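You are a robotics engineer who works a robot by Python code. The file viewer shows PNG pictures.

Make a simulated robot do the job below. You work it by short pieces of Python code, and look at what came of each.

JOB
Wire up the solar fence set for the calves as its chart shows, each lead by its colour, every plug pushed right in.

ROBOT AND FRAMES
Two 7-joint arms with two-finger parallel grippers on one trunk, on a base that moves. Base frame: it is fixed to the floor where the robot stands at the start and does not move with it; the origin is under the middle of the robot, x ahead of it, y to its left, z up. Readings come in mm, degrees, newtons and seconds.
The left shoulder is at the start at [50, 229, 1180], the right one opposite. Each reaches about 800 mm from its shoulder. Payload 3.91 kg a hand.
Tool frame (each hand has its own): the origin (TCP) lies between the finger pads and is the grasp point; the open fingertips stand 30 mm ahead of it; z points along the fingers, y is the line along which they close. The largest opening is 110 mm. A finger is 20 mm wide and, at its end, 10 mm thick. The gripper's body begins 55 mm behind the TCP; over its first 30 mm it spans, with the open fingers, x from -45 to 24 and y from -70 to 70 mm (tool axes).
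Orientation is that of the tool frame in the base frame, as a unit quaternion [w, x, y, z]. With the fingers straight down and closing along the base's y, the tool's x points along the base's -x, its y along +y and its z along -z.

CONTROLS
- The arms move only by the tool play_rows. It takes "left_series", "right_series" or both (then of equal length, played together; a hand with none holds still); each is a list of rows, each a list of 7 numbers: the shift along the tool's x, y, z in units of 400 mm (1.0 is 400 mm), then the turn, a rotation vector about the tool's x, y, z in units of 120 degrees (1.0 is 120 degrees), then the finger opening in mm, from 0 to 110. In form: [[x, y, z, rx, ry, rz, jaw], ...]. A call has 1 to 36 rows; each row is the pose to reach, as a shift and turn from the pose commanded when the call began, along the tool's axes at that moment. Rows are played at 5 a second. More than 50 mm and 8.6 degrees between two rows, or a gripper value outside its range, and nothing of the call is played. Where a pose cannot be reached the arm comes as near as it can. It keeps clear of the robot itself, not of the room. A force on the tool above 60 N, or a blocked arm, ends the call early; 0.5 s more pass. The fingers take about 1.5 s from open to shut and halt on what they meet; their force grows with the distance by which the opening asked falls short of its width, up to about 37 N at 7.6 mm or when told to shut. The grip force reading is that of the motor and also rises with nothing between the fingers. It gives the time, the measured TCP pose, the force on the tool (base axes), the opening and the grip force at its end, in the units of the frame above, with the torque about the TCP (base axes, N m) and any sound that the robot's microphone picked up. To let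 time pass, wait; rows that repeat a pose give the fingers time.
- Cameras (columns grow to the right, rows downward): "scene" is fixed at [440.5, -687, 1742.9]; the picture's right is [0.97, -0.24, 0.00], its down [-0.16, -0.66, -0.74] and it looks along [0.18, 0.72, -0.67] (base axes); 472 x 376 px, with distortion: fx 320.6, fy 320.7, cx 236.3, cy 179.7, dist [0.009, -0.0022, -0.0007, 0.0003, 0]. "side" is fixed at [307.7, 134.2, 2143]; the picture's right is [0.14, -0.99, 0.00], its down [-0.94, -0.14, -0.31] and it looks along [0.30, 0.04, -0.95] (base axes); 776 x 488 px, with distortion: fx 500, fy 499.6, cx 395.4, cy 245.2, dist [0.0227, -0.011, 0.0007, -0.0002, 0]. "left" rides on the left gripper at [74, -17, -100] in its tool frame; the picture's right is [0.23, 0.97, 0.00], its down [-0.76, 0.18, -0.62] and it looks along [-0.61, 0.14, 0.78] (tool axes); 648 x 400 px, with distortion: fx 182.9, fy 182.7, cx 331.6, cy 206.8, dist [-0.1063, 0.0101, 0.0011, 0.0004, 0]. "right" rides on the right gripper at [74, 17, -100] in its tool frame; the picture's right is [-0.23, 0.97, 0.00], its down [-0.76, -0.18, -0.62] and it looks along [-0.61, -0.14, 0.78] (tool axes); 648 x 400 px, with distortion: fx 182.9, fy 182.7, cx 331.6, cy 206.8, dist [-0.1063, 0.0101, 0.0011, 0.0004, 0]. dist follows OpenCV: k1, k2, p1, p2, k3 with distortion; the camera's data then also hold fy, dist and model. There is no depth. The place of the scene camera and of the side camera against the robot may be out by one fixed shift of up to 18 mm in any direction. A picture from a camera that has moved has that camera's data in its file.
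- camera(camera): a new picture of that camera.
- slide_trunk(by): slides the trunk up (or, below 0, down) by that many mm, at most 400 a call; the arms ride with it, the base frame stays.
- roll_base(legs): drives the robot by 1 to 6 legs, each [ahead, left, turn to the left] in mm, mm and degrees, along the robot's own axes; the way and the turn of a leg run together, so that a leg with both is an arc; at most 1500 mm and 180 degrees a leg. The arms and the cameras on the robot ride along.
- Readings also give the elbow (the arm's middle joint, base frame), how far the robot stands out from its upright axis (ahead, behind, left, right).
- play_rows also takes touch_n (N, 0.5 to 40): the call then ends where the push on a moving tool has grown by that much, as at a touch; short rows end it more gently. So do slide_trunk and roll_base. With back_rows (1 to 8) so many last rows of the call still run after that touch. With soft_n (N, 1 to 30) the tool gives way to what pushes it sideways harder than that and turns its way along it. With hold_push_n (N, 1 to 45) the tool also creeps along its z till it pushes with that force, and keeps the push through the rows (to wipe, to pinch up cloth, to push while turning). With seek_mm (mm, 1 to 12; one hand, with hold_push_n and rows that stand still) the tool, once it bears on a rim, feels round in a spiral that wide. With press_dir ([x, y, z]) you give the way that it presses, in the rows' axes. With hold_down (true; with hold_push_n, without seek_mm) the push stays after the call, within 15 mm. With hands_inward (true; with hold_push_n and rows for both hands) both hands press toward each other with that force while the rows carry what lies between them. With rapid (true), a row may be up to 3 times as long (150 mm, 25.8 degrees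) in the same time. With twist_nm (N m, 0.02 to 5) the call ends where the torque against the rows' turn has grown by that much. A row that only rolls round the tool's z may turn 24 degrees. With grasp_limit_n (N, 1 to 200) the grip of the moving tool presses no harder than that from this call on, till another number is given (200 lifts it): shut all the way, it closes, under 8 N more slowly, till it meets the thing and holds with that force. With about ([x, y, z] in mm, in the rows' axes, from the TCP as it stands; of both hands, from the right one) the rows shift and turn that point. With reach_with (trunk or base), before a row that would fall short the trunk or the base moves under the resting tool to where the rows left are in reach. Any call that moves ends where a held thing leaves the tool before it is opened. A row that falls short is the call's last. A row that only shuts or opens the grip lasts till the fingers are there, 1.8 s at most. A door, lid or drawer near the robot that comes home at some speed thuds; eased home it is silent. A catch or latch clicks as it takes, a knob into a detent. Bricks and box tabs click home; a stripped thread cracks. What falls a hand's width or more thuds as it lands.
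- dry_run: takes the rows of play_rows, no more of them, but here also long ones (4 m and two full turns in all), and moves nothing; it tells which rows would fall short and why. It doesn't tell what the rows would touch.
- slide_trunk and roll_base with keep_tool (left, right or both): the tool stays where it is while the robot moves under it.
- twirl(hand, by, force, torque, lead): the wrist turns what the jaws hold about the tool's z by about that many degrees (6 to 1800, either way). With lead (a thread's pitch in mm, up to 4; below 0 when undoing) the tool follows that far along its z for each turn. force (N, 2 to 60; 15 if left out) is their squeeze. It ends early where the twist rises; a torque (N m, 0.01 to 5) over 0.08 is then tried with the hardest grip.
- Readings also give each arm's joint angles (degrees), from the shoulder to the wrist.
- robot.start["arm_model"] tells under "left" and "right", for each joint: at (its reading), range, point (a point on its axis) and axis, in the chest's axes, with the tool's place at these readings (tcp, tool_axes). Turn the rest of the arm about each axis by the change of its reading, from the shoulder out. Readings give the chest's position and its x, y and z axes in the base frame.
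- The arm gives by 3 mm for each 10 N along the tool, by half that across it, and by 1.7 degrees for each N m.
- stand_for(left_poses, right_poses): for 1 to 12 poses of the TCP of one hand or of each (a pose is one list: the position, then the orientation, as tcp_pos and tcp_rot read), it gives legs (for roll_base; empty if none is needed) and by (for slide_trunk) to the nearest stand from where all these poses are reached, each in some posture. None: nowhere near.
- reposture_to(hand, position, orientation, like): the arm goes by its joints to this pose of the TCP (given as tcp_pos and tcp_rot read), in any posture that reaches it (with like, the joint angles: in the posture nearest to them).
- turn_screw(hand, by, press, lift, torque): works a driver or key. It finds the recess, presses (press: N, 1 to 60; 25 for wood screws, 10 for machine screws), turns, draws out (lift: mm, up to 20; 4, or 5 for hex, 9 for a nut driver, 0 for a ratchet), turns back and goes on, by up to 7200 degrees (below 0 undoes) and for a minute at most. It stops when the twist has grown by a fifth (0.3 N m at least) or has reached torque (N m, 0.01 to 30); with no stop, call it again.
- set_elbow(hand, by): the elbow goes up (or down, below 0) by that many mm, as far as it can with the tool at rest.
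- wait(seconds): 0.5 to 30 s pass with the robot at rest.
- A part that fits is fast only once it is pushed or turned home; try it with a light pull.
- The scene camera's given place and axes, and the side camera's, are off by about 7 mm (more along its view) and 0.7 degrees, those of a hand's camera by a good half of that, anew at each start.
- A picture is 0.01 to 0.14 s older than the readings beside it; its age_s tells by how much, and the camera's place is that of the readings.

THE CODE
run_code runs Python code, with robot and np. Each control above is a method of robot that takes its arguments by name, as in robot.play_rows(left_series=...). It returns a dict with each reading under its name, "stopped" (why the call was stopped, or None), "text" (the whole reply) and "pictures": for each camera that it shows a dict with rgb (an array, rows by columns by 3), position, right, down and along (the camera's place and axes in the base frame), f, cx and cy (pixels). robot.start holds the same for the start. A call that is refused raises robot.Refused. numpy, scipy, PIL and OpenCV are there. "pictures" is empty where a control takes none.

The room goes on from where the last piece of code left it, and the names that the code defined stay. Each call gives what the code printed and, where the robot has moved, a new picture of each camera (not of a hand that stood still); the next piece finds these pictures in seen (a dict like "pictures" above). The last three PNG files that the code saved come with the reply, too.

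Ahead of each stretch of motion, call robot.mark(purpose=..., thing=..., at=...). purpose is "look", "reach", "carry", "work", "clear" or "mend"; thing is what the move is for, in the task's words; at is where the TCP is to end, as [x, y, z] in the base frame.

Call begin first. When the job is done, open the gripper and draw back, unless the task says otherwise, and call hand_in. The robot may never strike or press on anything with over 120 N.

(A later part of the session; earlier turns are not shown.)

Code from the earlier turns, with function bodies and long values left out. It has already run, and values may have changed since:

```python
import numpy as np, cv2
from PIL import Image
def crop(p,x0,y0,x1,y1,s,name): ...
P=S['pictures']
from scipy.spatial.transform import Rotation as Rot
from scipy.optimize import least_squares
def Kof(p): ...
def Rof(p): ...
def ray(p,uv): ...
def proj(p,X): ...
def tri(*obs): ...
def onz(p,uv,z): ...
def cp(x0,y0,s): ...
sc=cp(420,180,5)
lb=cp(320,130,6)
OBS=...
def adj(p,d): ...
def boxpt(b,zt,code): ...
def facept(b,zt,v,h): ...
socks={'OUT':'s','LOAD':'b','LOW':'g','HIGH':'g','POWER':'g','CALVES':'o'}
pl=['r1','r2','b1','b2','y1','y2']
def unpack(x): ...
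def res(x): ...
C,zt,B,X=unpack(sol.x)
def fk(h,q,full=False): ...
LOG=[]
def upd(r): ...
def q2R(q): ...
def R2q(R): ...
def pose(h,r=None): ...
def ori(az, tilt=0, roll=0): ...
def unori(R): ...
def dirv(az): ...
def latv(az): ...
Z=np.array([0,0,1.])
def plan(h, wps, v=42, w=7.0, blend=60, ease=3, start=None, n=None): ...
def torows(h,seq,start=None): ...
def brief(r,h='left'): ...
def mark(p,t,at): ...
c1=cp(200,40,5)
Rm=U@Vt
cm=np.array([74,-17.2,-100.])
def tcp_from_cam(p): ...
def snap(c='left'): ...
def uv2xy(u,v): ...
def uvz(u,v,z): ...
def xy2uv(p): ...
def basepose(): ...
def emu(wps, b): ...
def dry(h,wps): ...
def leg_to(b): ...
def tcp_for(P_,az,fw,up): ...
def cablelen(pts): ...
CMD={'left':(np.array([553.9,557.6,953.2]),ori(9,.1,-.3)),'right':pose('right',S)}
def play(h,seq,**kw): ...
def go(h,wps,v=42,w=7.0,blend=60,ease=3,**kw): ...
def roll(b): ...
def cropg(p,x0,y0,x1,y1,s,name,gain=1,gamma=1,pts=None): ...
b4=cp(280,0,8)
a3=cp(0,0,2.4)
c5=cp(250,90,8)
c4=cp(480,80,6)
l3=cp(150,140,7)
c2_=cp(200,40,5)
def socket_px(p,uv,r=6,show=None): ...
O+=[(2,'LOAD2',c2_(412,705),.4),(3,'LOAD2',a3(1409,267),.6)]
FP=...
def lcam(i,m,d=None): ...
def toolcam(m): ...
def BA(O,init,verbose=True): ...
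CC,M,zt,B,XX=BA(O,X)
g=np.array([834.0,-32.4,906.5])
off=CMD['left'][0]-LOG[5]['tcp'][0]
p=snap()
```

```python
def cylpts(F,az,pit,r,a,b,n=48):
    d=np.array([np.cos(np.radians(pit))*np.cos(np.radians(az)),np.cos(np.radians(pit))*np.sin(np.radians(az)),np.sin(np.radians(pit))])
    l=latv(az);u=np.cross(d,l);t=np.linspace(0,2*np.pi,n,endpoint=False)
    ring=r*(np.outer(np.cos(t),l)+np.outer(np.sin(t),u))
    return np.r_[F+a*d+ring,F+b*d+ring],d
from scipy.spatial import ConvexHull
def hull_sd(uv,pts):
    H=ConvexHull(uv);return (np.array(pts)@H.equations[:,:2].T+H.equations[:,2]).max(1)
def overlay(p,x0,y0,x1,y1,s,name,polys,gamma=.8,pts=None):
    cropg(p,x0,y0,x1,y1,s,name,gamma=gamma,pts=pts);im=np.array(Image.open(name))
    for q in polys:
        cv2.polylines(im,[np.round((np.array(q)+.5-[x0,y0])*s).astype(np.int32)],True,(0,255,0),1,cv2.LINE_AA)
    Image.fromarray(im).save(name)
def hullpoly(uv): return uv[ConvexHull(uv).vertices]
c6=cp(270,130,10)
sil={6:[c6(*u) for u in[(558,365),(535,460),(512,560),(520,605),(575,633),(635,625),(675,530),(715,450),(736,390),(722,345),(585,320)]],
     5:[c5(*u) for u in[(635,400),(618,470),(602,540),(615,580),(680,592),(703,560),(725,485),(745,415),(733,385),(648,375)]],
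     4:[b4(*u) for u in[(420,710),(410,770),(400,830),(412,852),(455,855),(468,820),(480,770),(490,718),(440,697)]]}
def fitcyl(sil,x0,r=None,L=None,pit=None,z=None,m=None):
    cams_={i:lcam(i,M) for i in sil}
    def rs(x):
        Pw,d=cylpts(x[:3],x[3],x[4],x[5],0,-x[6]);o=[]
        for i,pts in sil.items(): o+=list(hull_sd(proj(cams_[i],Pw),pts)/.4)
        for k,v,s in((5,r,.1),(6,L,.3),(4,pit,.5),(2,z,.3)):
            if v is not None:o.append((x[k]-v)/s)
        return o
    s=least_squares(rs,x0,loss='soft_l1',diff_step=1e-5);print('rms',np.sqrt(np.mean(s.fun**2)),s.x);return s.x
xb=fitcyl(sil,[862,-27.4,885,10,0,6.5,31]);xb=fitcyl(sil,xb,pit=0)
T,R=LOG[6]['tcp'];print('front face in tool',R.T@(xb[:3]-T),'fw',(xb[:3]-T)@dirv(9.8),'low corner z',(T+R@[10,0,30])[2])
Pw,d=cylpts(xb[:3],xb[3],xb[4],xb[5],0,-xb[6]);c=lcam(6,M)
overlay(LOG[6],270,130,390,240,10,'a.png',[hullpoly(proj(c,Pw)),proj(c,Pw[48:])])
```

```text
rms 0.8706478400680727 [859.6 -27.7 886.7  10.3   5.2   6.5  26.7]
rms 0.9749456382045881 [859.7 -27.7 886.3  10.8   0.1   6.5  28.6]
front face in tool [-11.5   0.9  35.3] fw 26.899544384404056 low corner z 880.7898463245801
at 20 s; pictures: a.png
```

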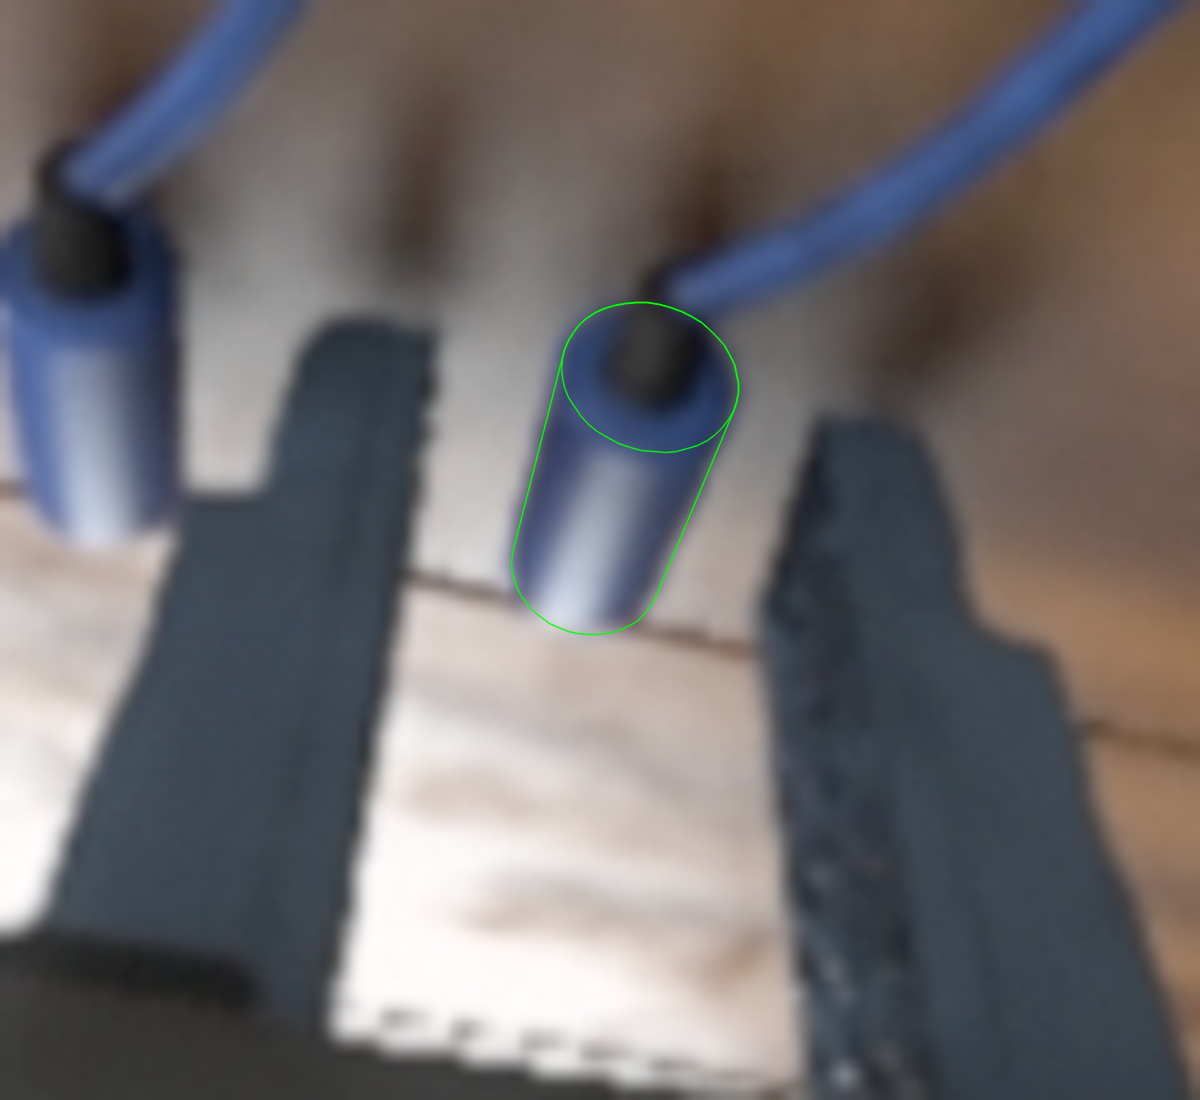

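```python
def jaw(h,j,**kw): return play(h,[(CMD[h][0],CMD[h][1],j)],**kw)
CMD['left']=(LOG[6]['tcp'][0].copy(),LOG[6]['tcp'][1].copy())
mark('reach','blue lead',CMD['left'][0])
r=jaw('left',0)
p=snap();cropg(p,270,130,390,240,10,'a.png',gamma=.8)
```

```text
t 20.6 stopped: None | tcp [831.8 -32.3 911.5] ori [ 9.8 28.2 -0.1] F [-0.3, -0.1, 0.3] T [0.03, 0.01, -0.02] gap 12.8 grip 37.1 q [84.9, 21.8, -103.0, 52.1, 76.6, -52.7, 41.7] elbow [469.6, 47.6, 1153.2]
   > left joints allow a turn about the tool's z of: [210.0, -130.0]
LOG 7 [832.6 -31.4 912.1] [ 9.9 28.2 -0. ]
at 21 s; pictures: scene, left, side, a.png
```

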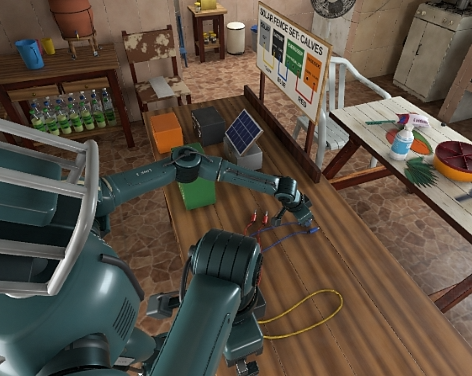

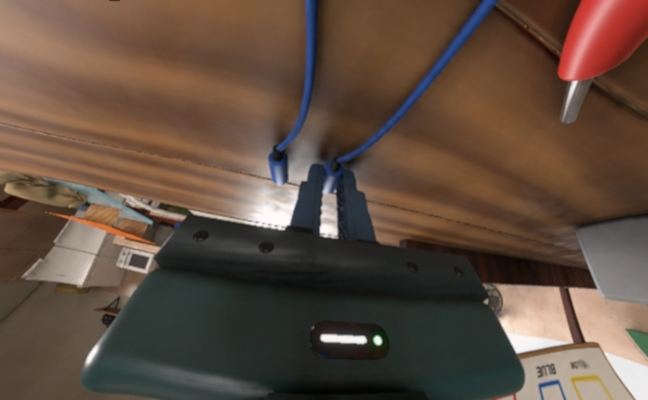

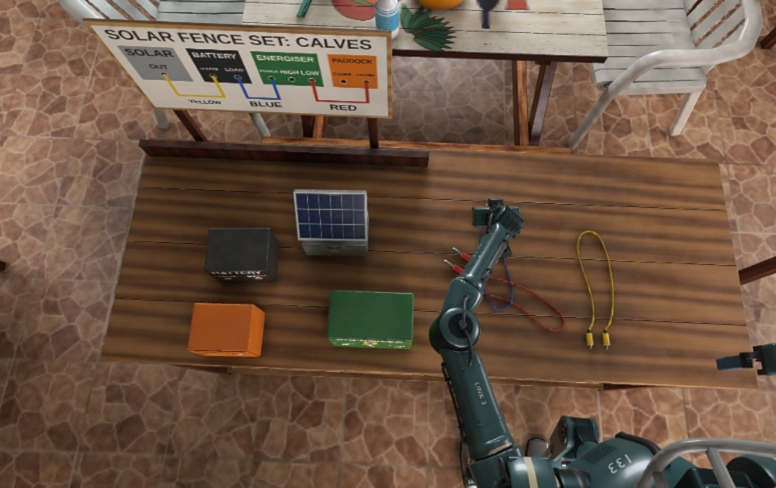

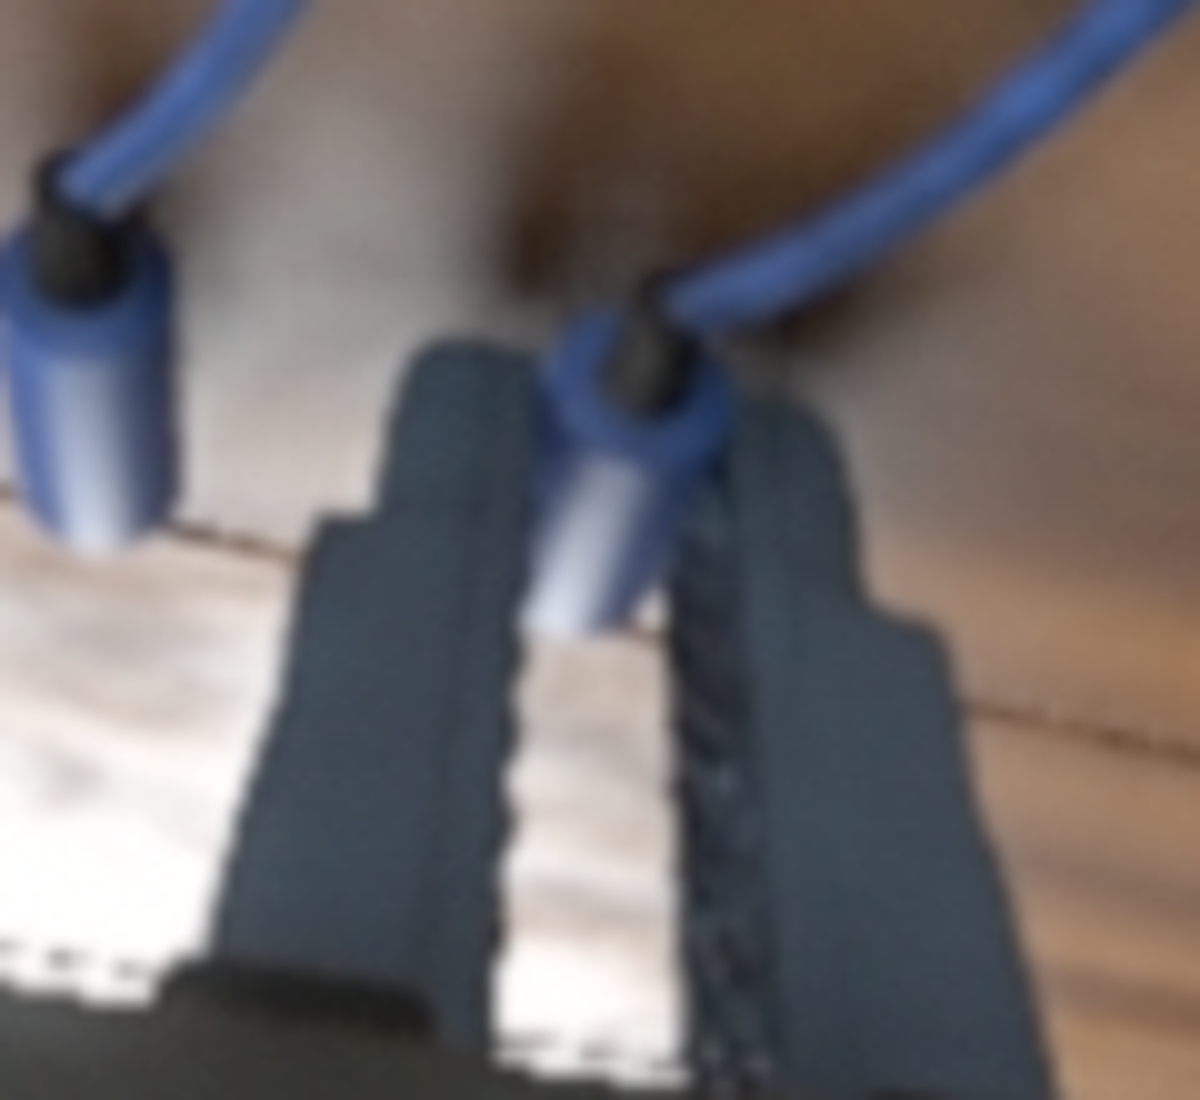

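```python
T=CMD['left'][0]
wp=[(T+Z*85-20*dirv(10),(10,27),0),(uvz(520,-30,1022),(6.4,10),0),(uvz(415,50,1022),(6.4,6),0),(uvz(392,150,1000),(6.1,19),0)]
seq=plan('left',wp,v=38,start=CMD['left']);print(len(seq))
d=robot.dry_run(left_series=torows('left',seq,CMD['left']))['text'];print(d)
if 'every row' in d:
    mark('carry','blue lead',tcp_for(XX['POWER'],6.1,27,25.6))
    r=play('left',seq)
    p=snap();cropg(p,220,60,480,240,6,'a.png',gamma=.8,pts=proj(lcam(len(LOG)-1,M),[XX[k] for k in('LOW','HIGH','POWER')]))
```

```text
18
every row is in reach
t 24.8 stopped: None | tcp [371.9 191.7 999.9] ori [ 5.9 18.9  0.1] F [0.0, -1.1, -0.8] T [-0.03, -0.01, 0.01] gap 12.8 grip 37.0 q [108.2, 122.6, -100.7, 130.0, 83.2, -81.2, 7.0] elbow [12.8, 169.1, 1128.4]
   > left joints allow a turn about the tool's z of: [180.0, -160.0]
LOG 8 [373.  191.5 999.9] [ 6.1 18.7  0. ]
at 25 s; pictures: scene, left, side, a.png
```

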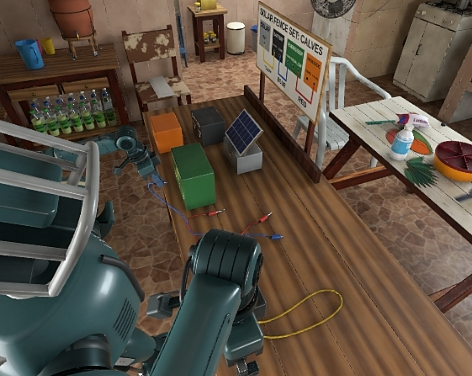

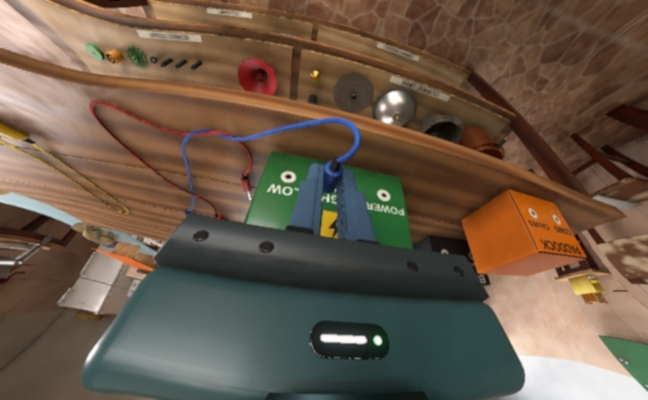

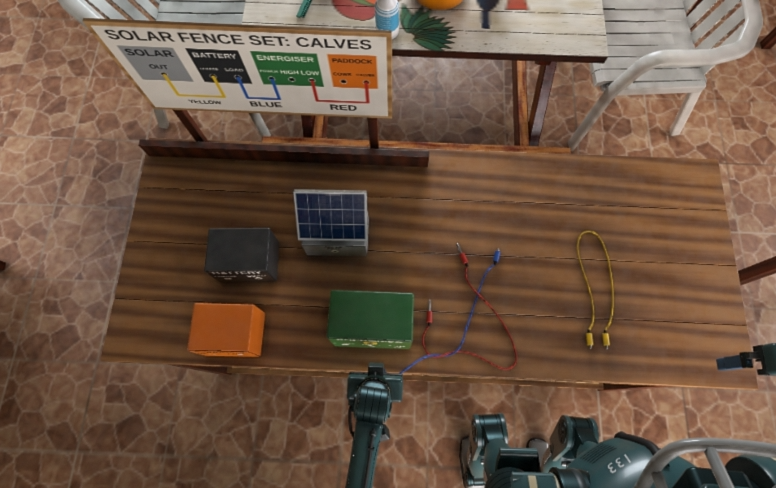

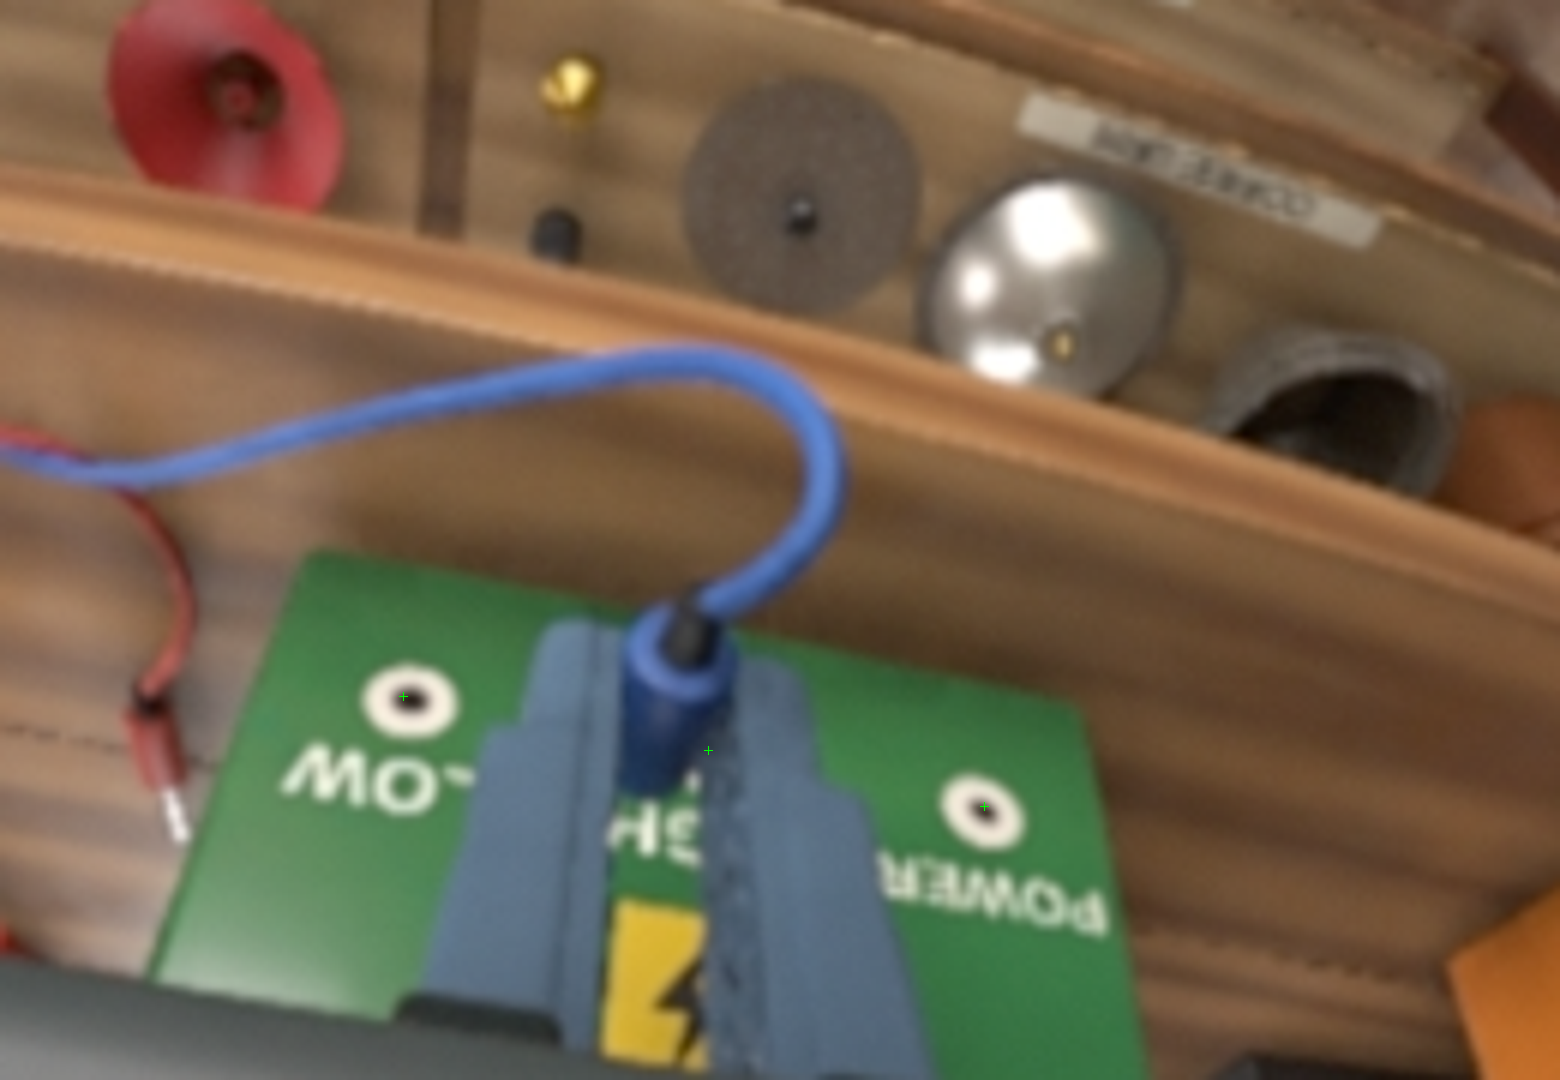

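```python
ps=snap('side');cropg(ps,390,230,540,385,7,'a.png',gamma=.8)
cropg(LOG[8],70,85,290,235,7,'b.png',gamma=.8)
pr=snap('right');cropg(pr,400,90,620,240,7,'c.png',gamma=.8)
```

```text
at 25 s; pictures: a.png, b.png, c.png
```

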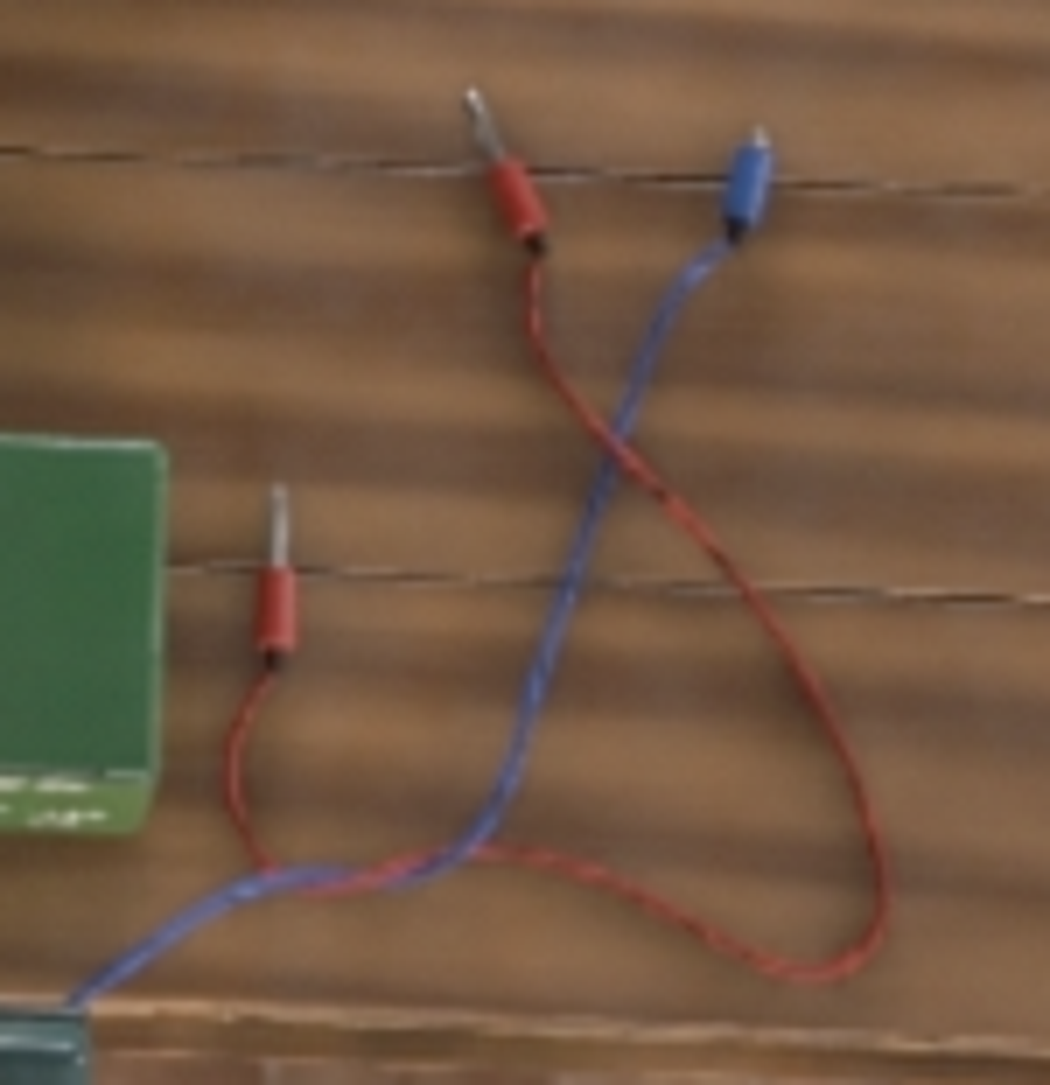

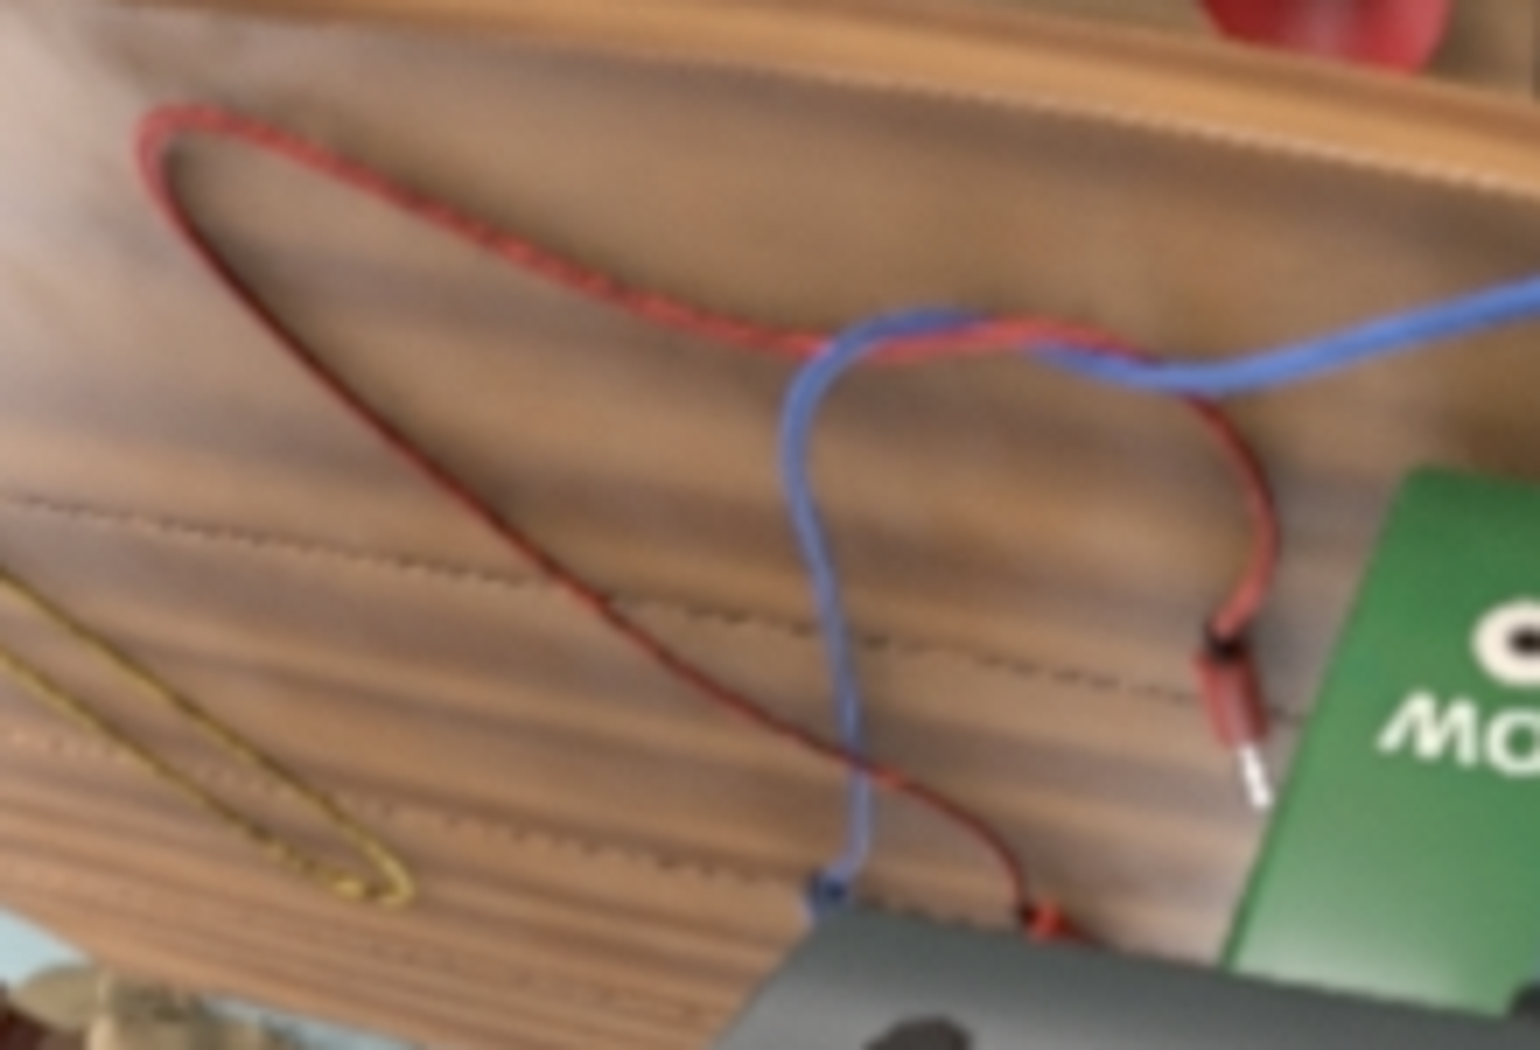

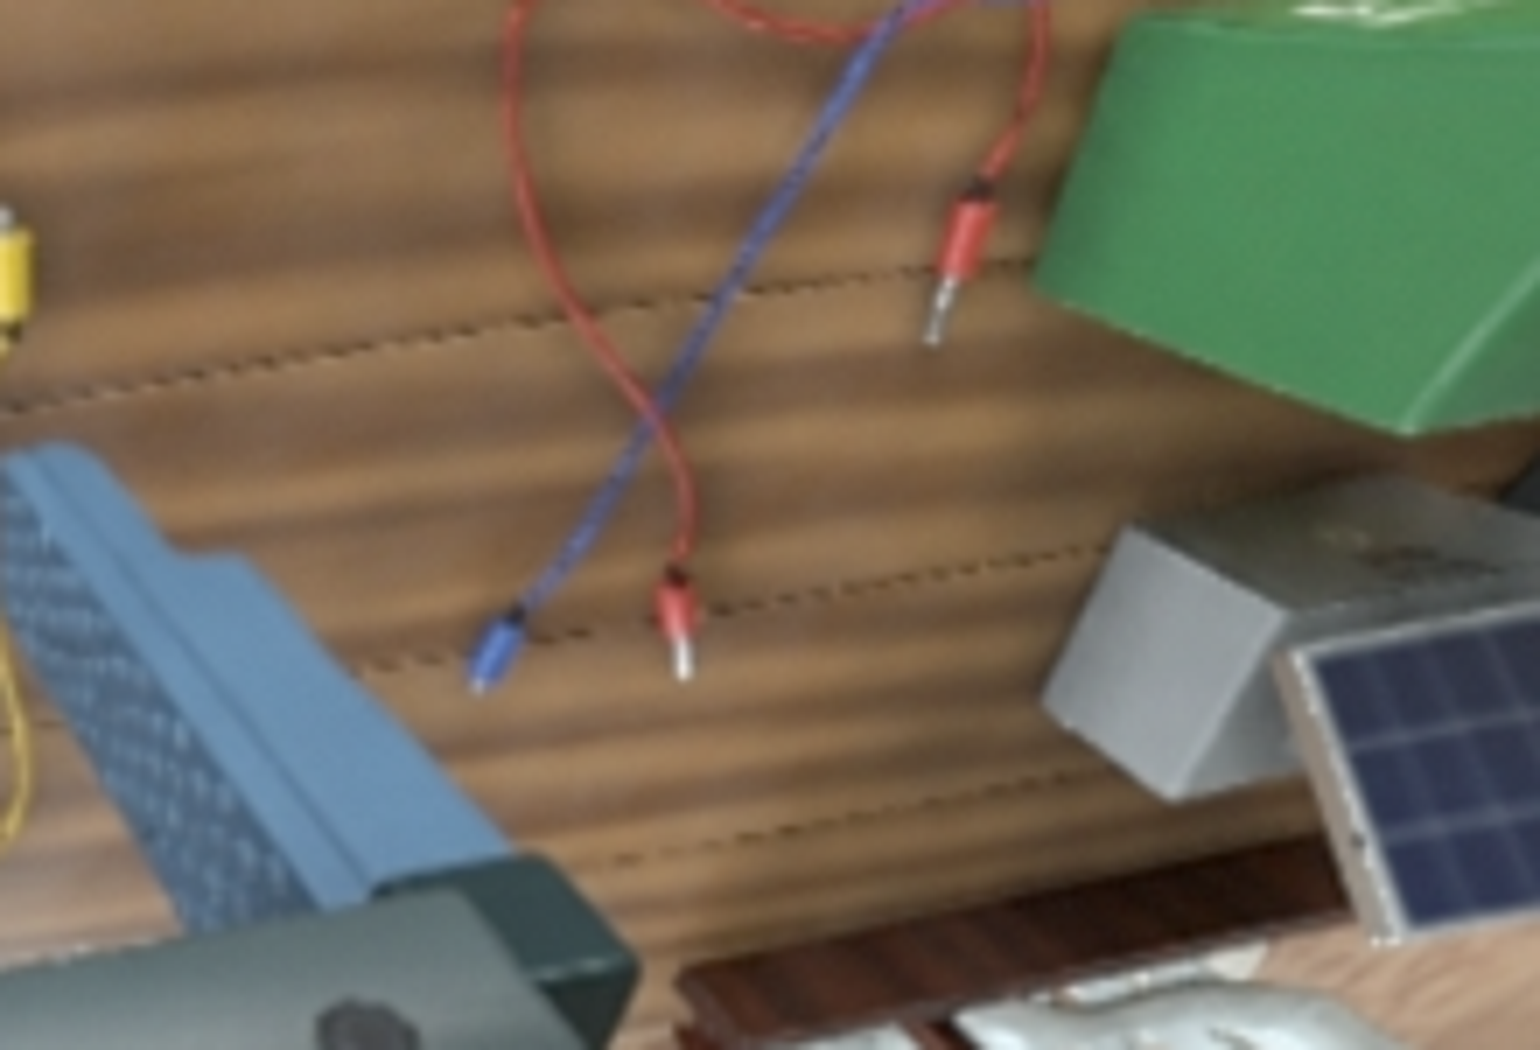

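```python
from scipy import ndimage as ndi
def rect(cam,Xc,az,h=18,res=.2):
    g=np.arange(-h,h+1e-6,res);A,Bz=np.meshgrid(g,g)
    W=Xc-A.reshape(-1,1)*latv(az)-Bz.reshape(-1,1)*Z     # as seen from the front: right = -lat, down = -z
    uv=proj(cam,W).reshape(len(g),len(g),2).astype(np.float32)
    return cv2.remap(cam['rgb'],uv[...,0],uv[...,1],cv2.INTER_CUBIC),g
def ringfit(i,Xc,az,ch=None,angs=None,r0=None,rr=(7,13)):
    cam=lcam(i,M);im,g=rect(cam,Xc,az);f=im.astype(float)
    v=f.mean(2) if ch is None else f@np.array(ch,float)
    c=np.zeros(2);th=np.radians(np.arange(0,360,6) if angs is None else angs)
    for it in range(3):
        rs=np.arange(rr[0],rr[1],.1);E=[]
        for t in th:
            pr=ndi.map_coordinates(v,[(c[1]+rs*np.sin(t)-g[0])/.2,(c[0]+rs*np.cos(t)-g[0])/.2],order=1,mode='nearest')
            d=np.gradient(ndi.gaussian_filter1d(pr,4));k=np.argmin(d);E.append(c+rs[k]*np.array([np.cos(t),np.sin(t)]))
        E=np.array(E)
        s=least_squares(lambda x:np.r_[(np.linalg.norm(E-x[:2],axis=1)-x[2])/.2,[] if r0 is None else [(x[2]-r0)/.02]],[c[0],c[1],r0 or 10],loss='cauchy');c=s.x[:2]
    Xn=Xc-c[0]*latv(az)-c[1]*Z
    vis=cv2.resize((255*(im/255.)**.7).astype(np.uint8),None,fx=3,fy=3,interpolation=cv2.INTER_CUBIC)
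    to=lambda q:tuple(int(round(a)) for a in((np.array(q)-g[0])/.2+.5)*3)
    cv2.circle(vis,to(c),int(s.x[2]*15),(0,255,0),1);cv2.drawMarker(vis,to([0,0]),(255,0,0),cv2.MARKER_CROSS,14,1);cv2.drawMarker(vis,to(c),(0,255,0),cv2.MARKER_TILTED_CROSS,10,1)
    print('ring',i,'right,down,r',np.round(s.x*100)/100*1,Xn)
    return tuple(proj(cam,Xn)[0]),vis,Xn
np.set_printoptions(precision=2)
vs=[]
for k in('LOW','POWER'):
    uv,vis,_=ringfit(8,XX[k],6.1,ch=[1,0,1]);O.append((8,k,uv,.25));vs.append(vis)
Image.fromarray(np.hstack(vs)).save('a.png')
cropg(LOG[8],455,175,600,285,8,'b.png',gamma=.8,pts=proj(lcam(8,M),[XX['CALVES']]))
cropg(LOG[8],270,130,390,240,10,'c.png',gamma=.8)
```

```text
ring 8 right,down,r [-1.69 -1.18  9.07] [451.37 157.34 923.34]
ring 8 right,down,r [ 0.31 -1.86  9.46] [438.65 280.46 923.05]
at 25 s; pictures: a.png, b.png, c.png
```

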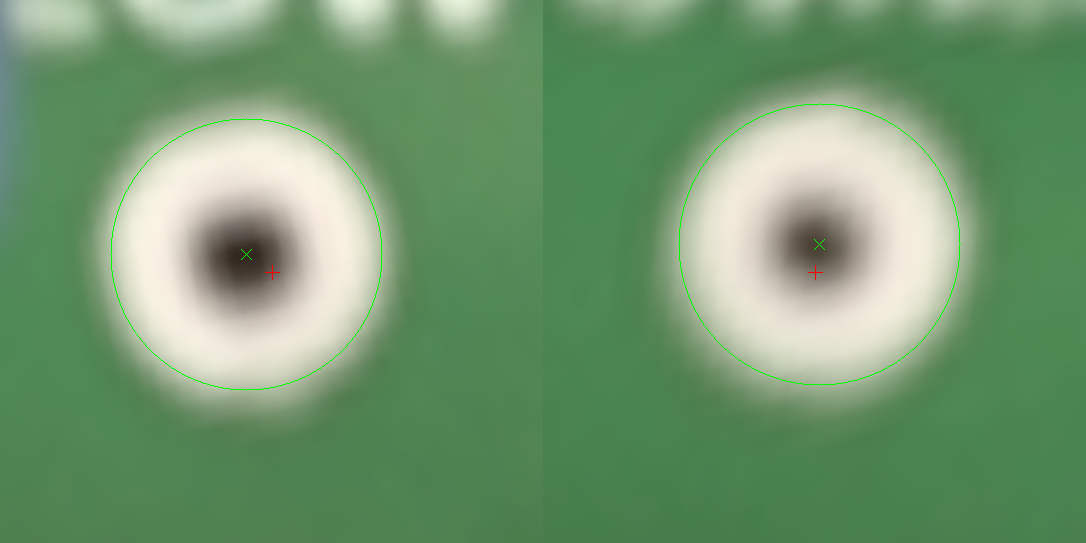

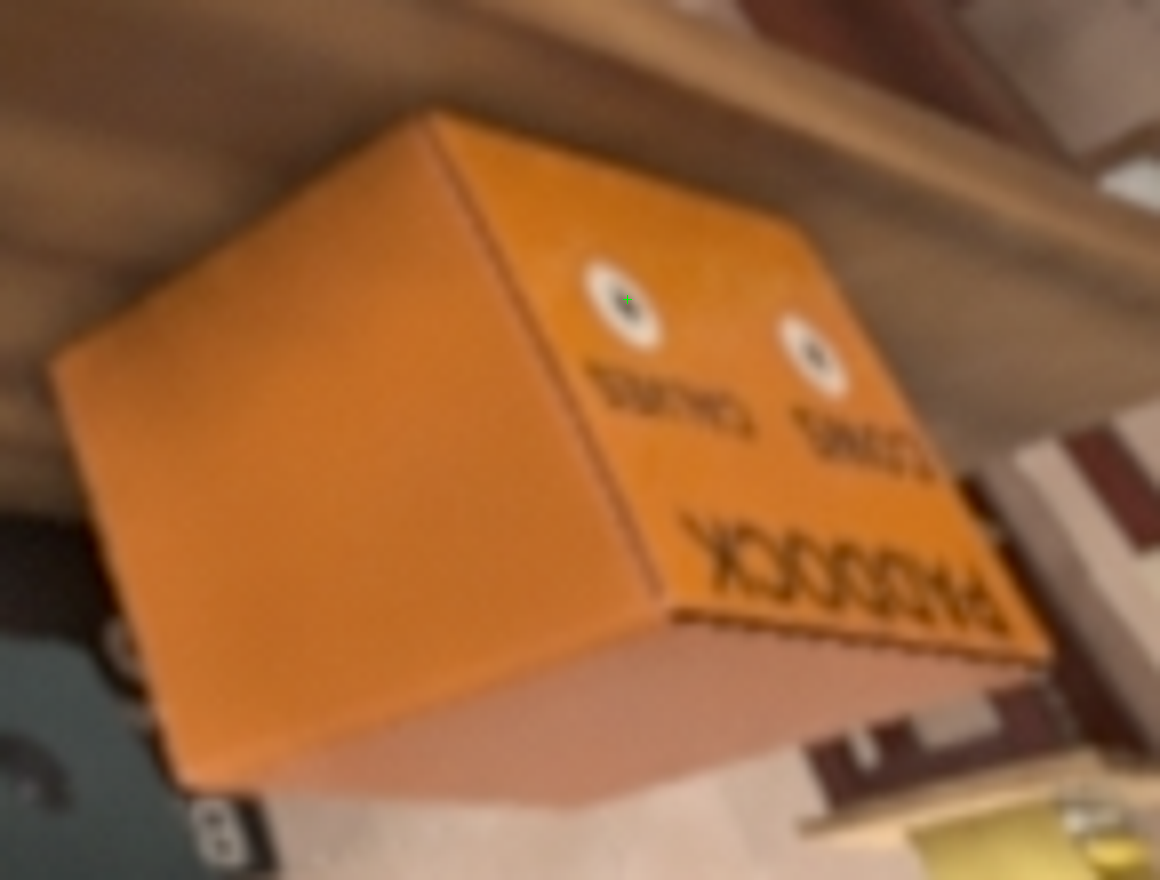

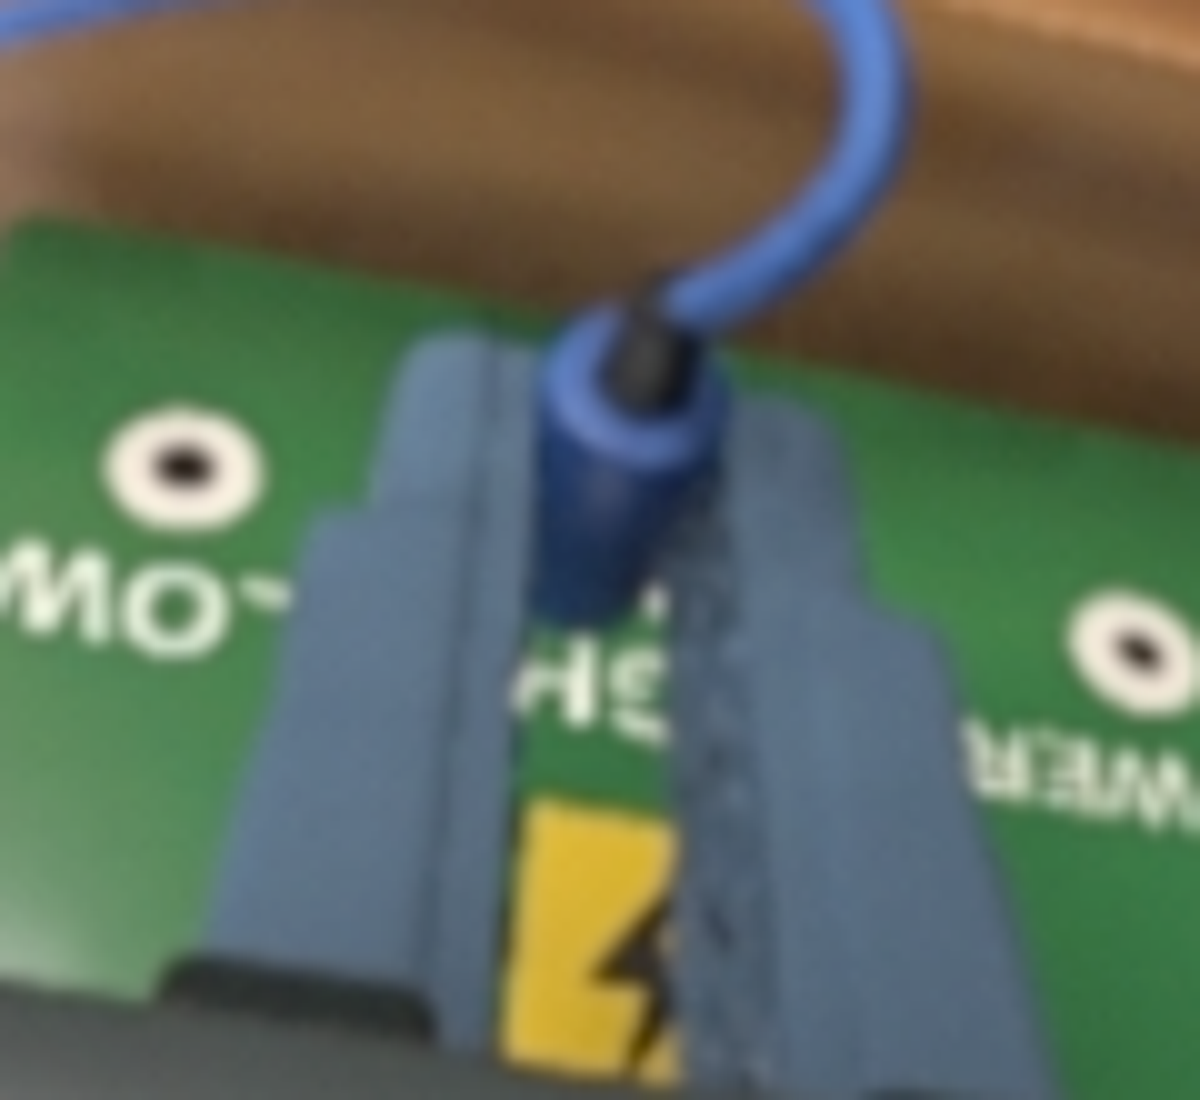

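```python
O+=[(8,'CALVES',cp(455,175,8)(624,303),.4)]
def tcp_at(Sx,az,tilt,F,dist): return np.array(Sx)-dist*dirv(az)-ori(az,tilt)@np.array(F)
F=np.array([-11.5,.3,35.3]);Sx=np.array([438.6,280.5,922.8]);AZ=6.1;TL=28.2
e=tcp_at(Sx,AZ,TL,F,20)
mark('carry','blue lead',e)
r=go('left',[(e-18*dirv(AZ)-20*latv(AZ)+Z*10,(AZ,TL),0),(e,(AZ,TL),0)],v=20,blend=30)
print(e,CMD['left'][0])
p=snap();cropg(p,220,120,420,260,7,'a.png',gamma=.8,pts=proj(lcam(len(LOG)-1,M),[XX[k] for k in('LOW','HIGH','POWER')]))
```

```text
t 26.9 stopped: None | tcp [391.2 274.2 951.1] ori [ 6.06 28.05  0.14] F [1.2, -0.5, 0.3] T [-0.05, 0.0, -0.05] gap 12.8 grip 36.9 q [112.8, 123.3, -113.0, 112.9, 81.7, -63.6, -10.0] elbow [16.8, 167.9, 1115.6]
   > left joints allow a turn about the tool's z of: [160.0, -180.0]
[392.08 275.23 948.48] [392.08 275.23 948.48]
LOG 9 [391.88 276.07 950.85] [ 6.02 28.16  0.29]
at 27 s; pictures: scene, left, side, a.png
```

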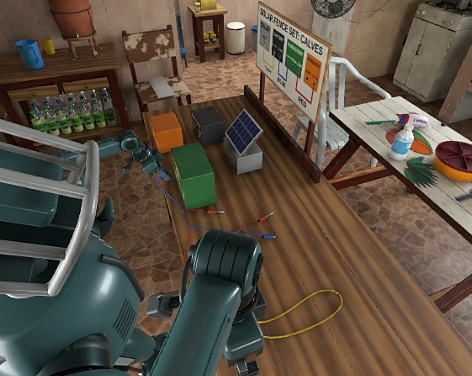

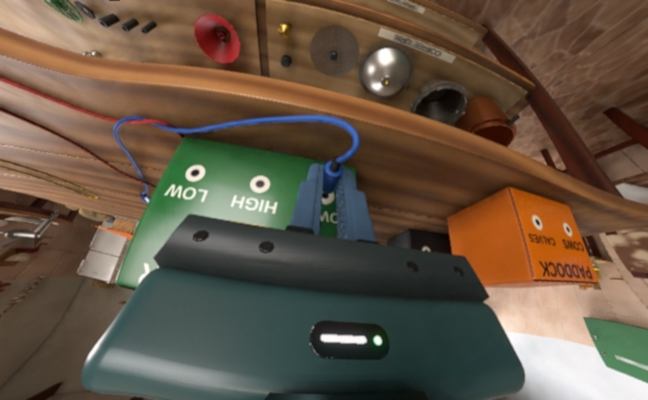

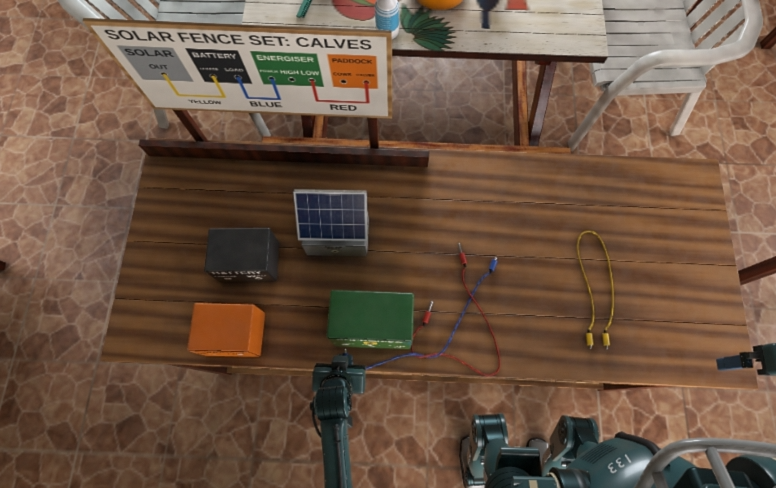

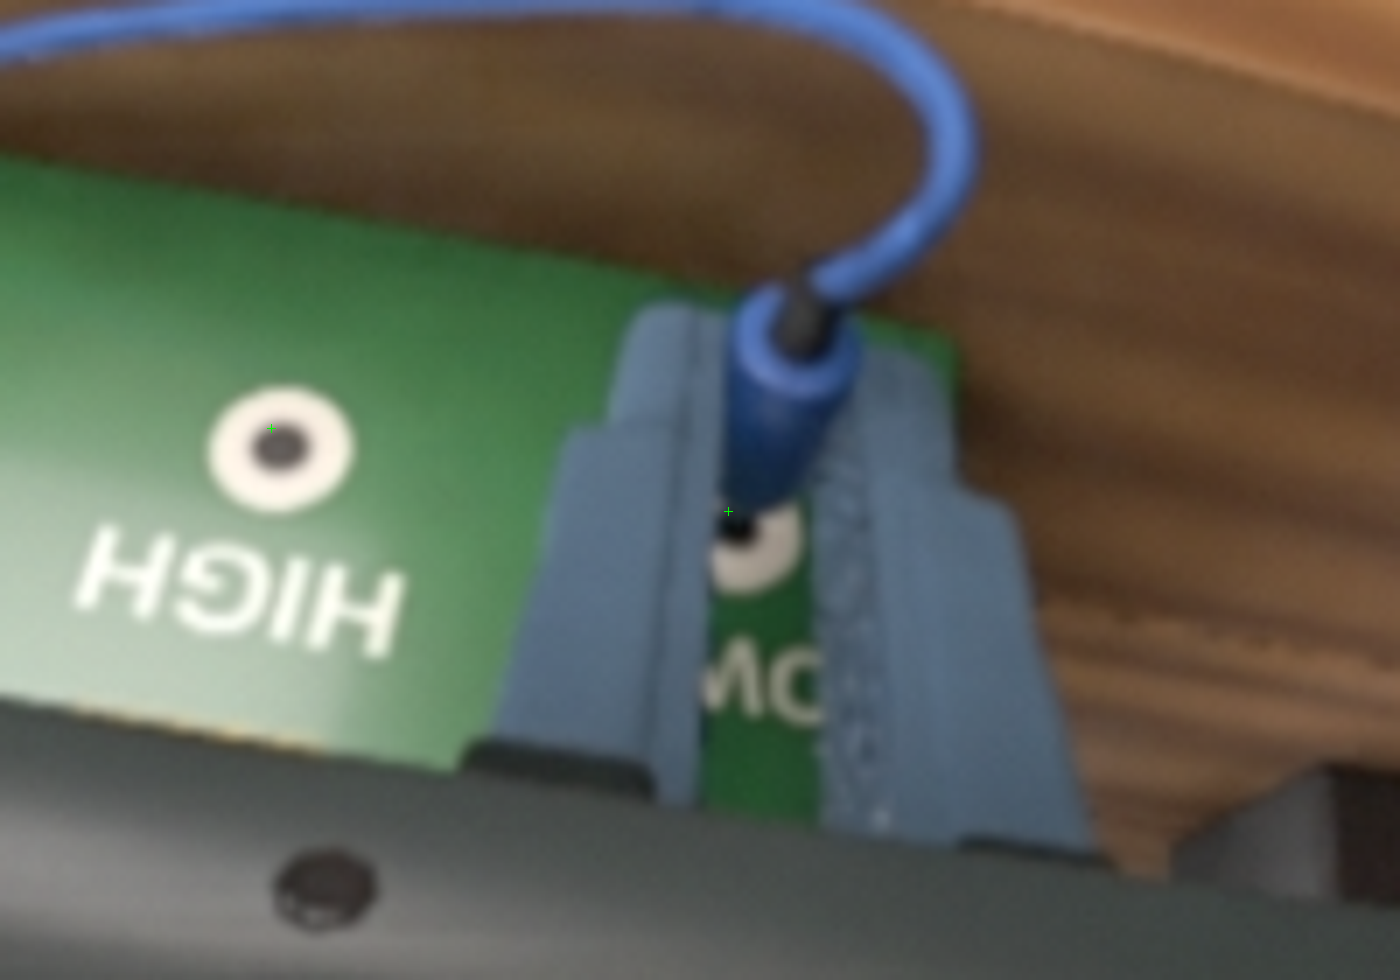

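```python
vs=[]
for k,kw in(('LOW',{}),('HIGH',{}),('POWER',dict(angs=np.arange(170,290,4),r0=9.4))):
    uv,vis,_=ringfit(9,XX[k]+Z*2,6.1,ch=[1,0,1],**kw);O.append((9,k,uv,.25 if k!='POWER' else .4));vs.append(vis)
uv,vis,_=ringfit(9,XX['CALVES']+Z*3,7.3,ch=[0,0,1]);O.append((9,'CALVES',uv,.3));vs.append(vis)
Image.fromarray(np.vstack([np.hstack(vs[:2]),np.hstack(vs[2:])])).save('a.png')
CC,M2,zt,B,XX=BA(O,XX)
```

```text
ring 9 right,down,r [-4.07  0.31  9.14] [451.12 159.7  923.85]
ring 9 right,down,r [-2.01 -0.73  9.17] [444.97 220.78 923.7 ]
ring 9 right,down,r [-1.04 -0.62  9.4 ] [438.5  281.81 923.81]
ring 9 right,down,r [ 1.26 -0.22  9.32] [379.97 524.09 923.19]
rms 0.6219510265755767 mount [-323.  210.   99.  -15.   19.   37.] zt 883.080981744953
{'g': array([445.51, 218.31,   6.13, 186.31, 107.71, 145.03]), 'o': array([376.05, 554.48,   7.33, 134.62, 107.13, 107.63]), 'b': array([533.77, 554.15,   8.98, 144.35, 106.97, 106.16]), 's': array([666.53, 348.55,   8.02, 155.55, 108.77,  81.23])}
[[ 0.12  0.22  0.06 -0.01 -0.02  0.02]
 [ 0.29  0.   -0.01 -0.   -0.03  0.04]
 [ 0.16  0.13  0.08 -0.02 -0.02  0.07]
 [-0.51 -0.05 -0.06  0.04  0.03  0.03]
 [ 0.06 -0.27  0.04  0.02  0.09 -0.12]
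 [ 0.15  0.3   0.2   0.02 -0.02 -0.01]
 [-0.07  0.12  0.06  0.06  0.01  0.01]
 [-0.32 -0.98 -0.49 -0.06  0.01 -0.05]]
CALVES [379.86 524.33 922.52]
HIGH [445.28 219.39 922.94]
LOAD [538.68 516.53 923.1 ]
LOAD2 [568.69 523.57 924.08]
LOW [452.07 157.46 922.76]
OUT [665.08 348.54 923.74]
POWER [438.61 280.86 923.25]
b1tail [824.93 -33.81 882.53]
b1tip [868.66 -26.01 885.85]
b2tail [831.59 -74.4  883.14]
b2tip [875.35 -66.06 886.56]
pBL [665.05 433.38 977.28]
pBR [688.8  269.38 975.95]
pTL [ 751.22  445.03 1073.33]
pTR [ 774.25  278.41 1073.6 ]
r1tip [694.5   68.4  886.52]
r2tip [730.73  50.99 887.85]
fingers [[ 1.13 -0.8  -1.4   0.44  0.86  0.18 -0.48]
 [ 1.12 -0.22  0.58 -0.71 -0.42 -0.78  0.86]]
at 27 s; pictures: a.png
```

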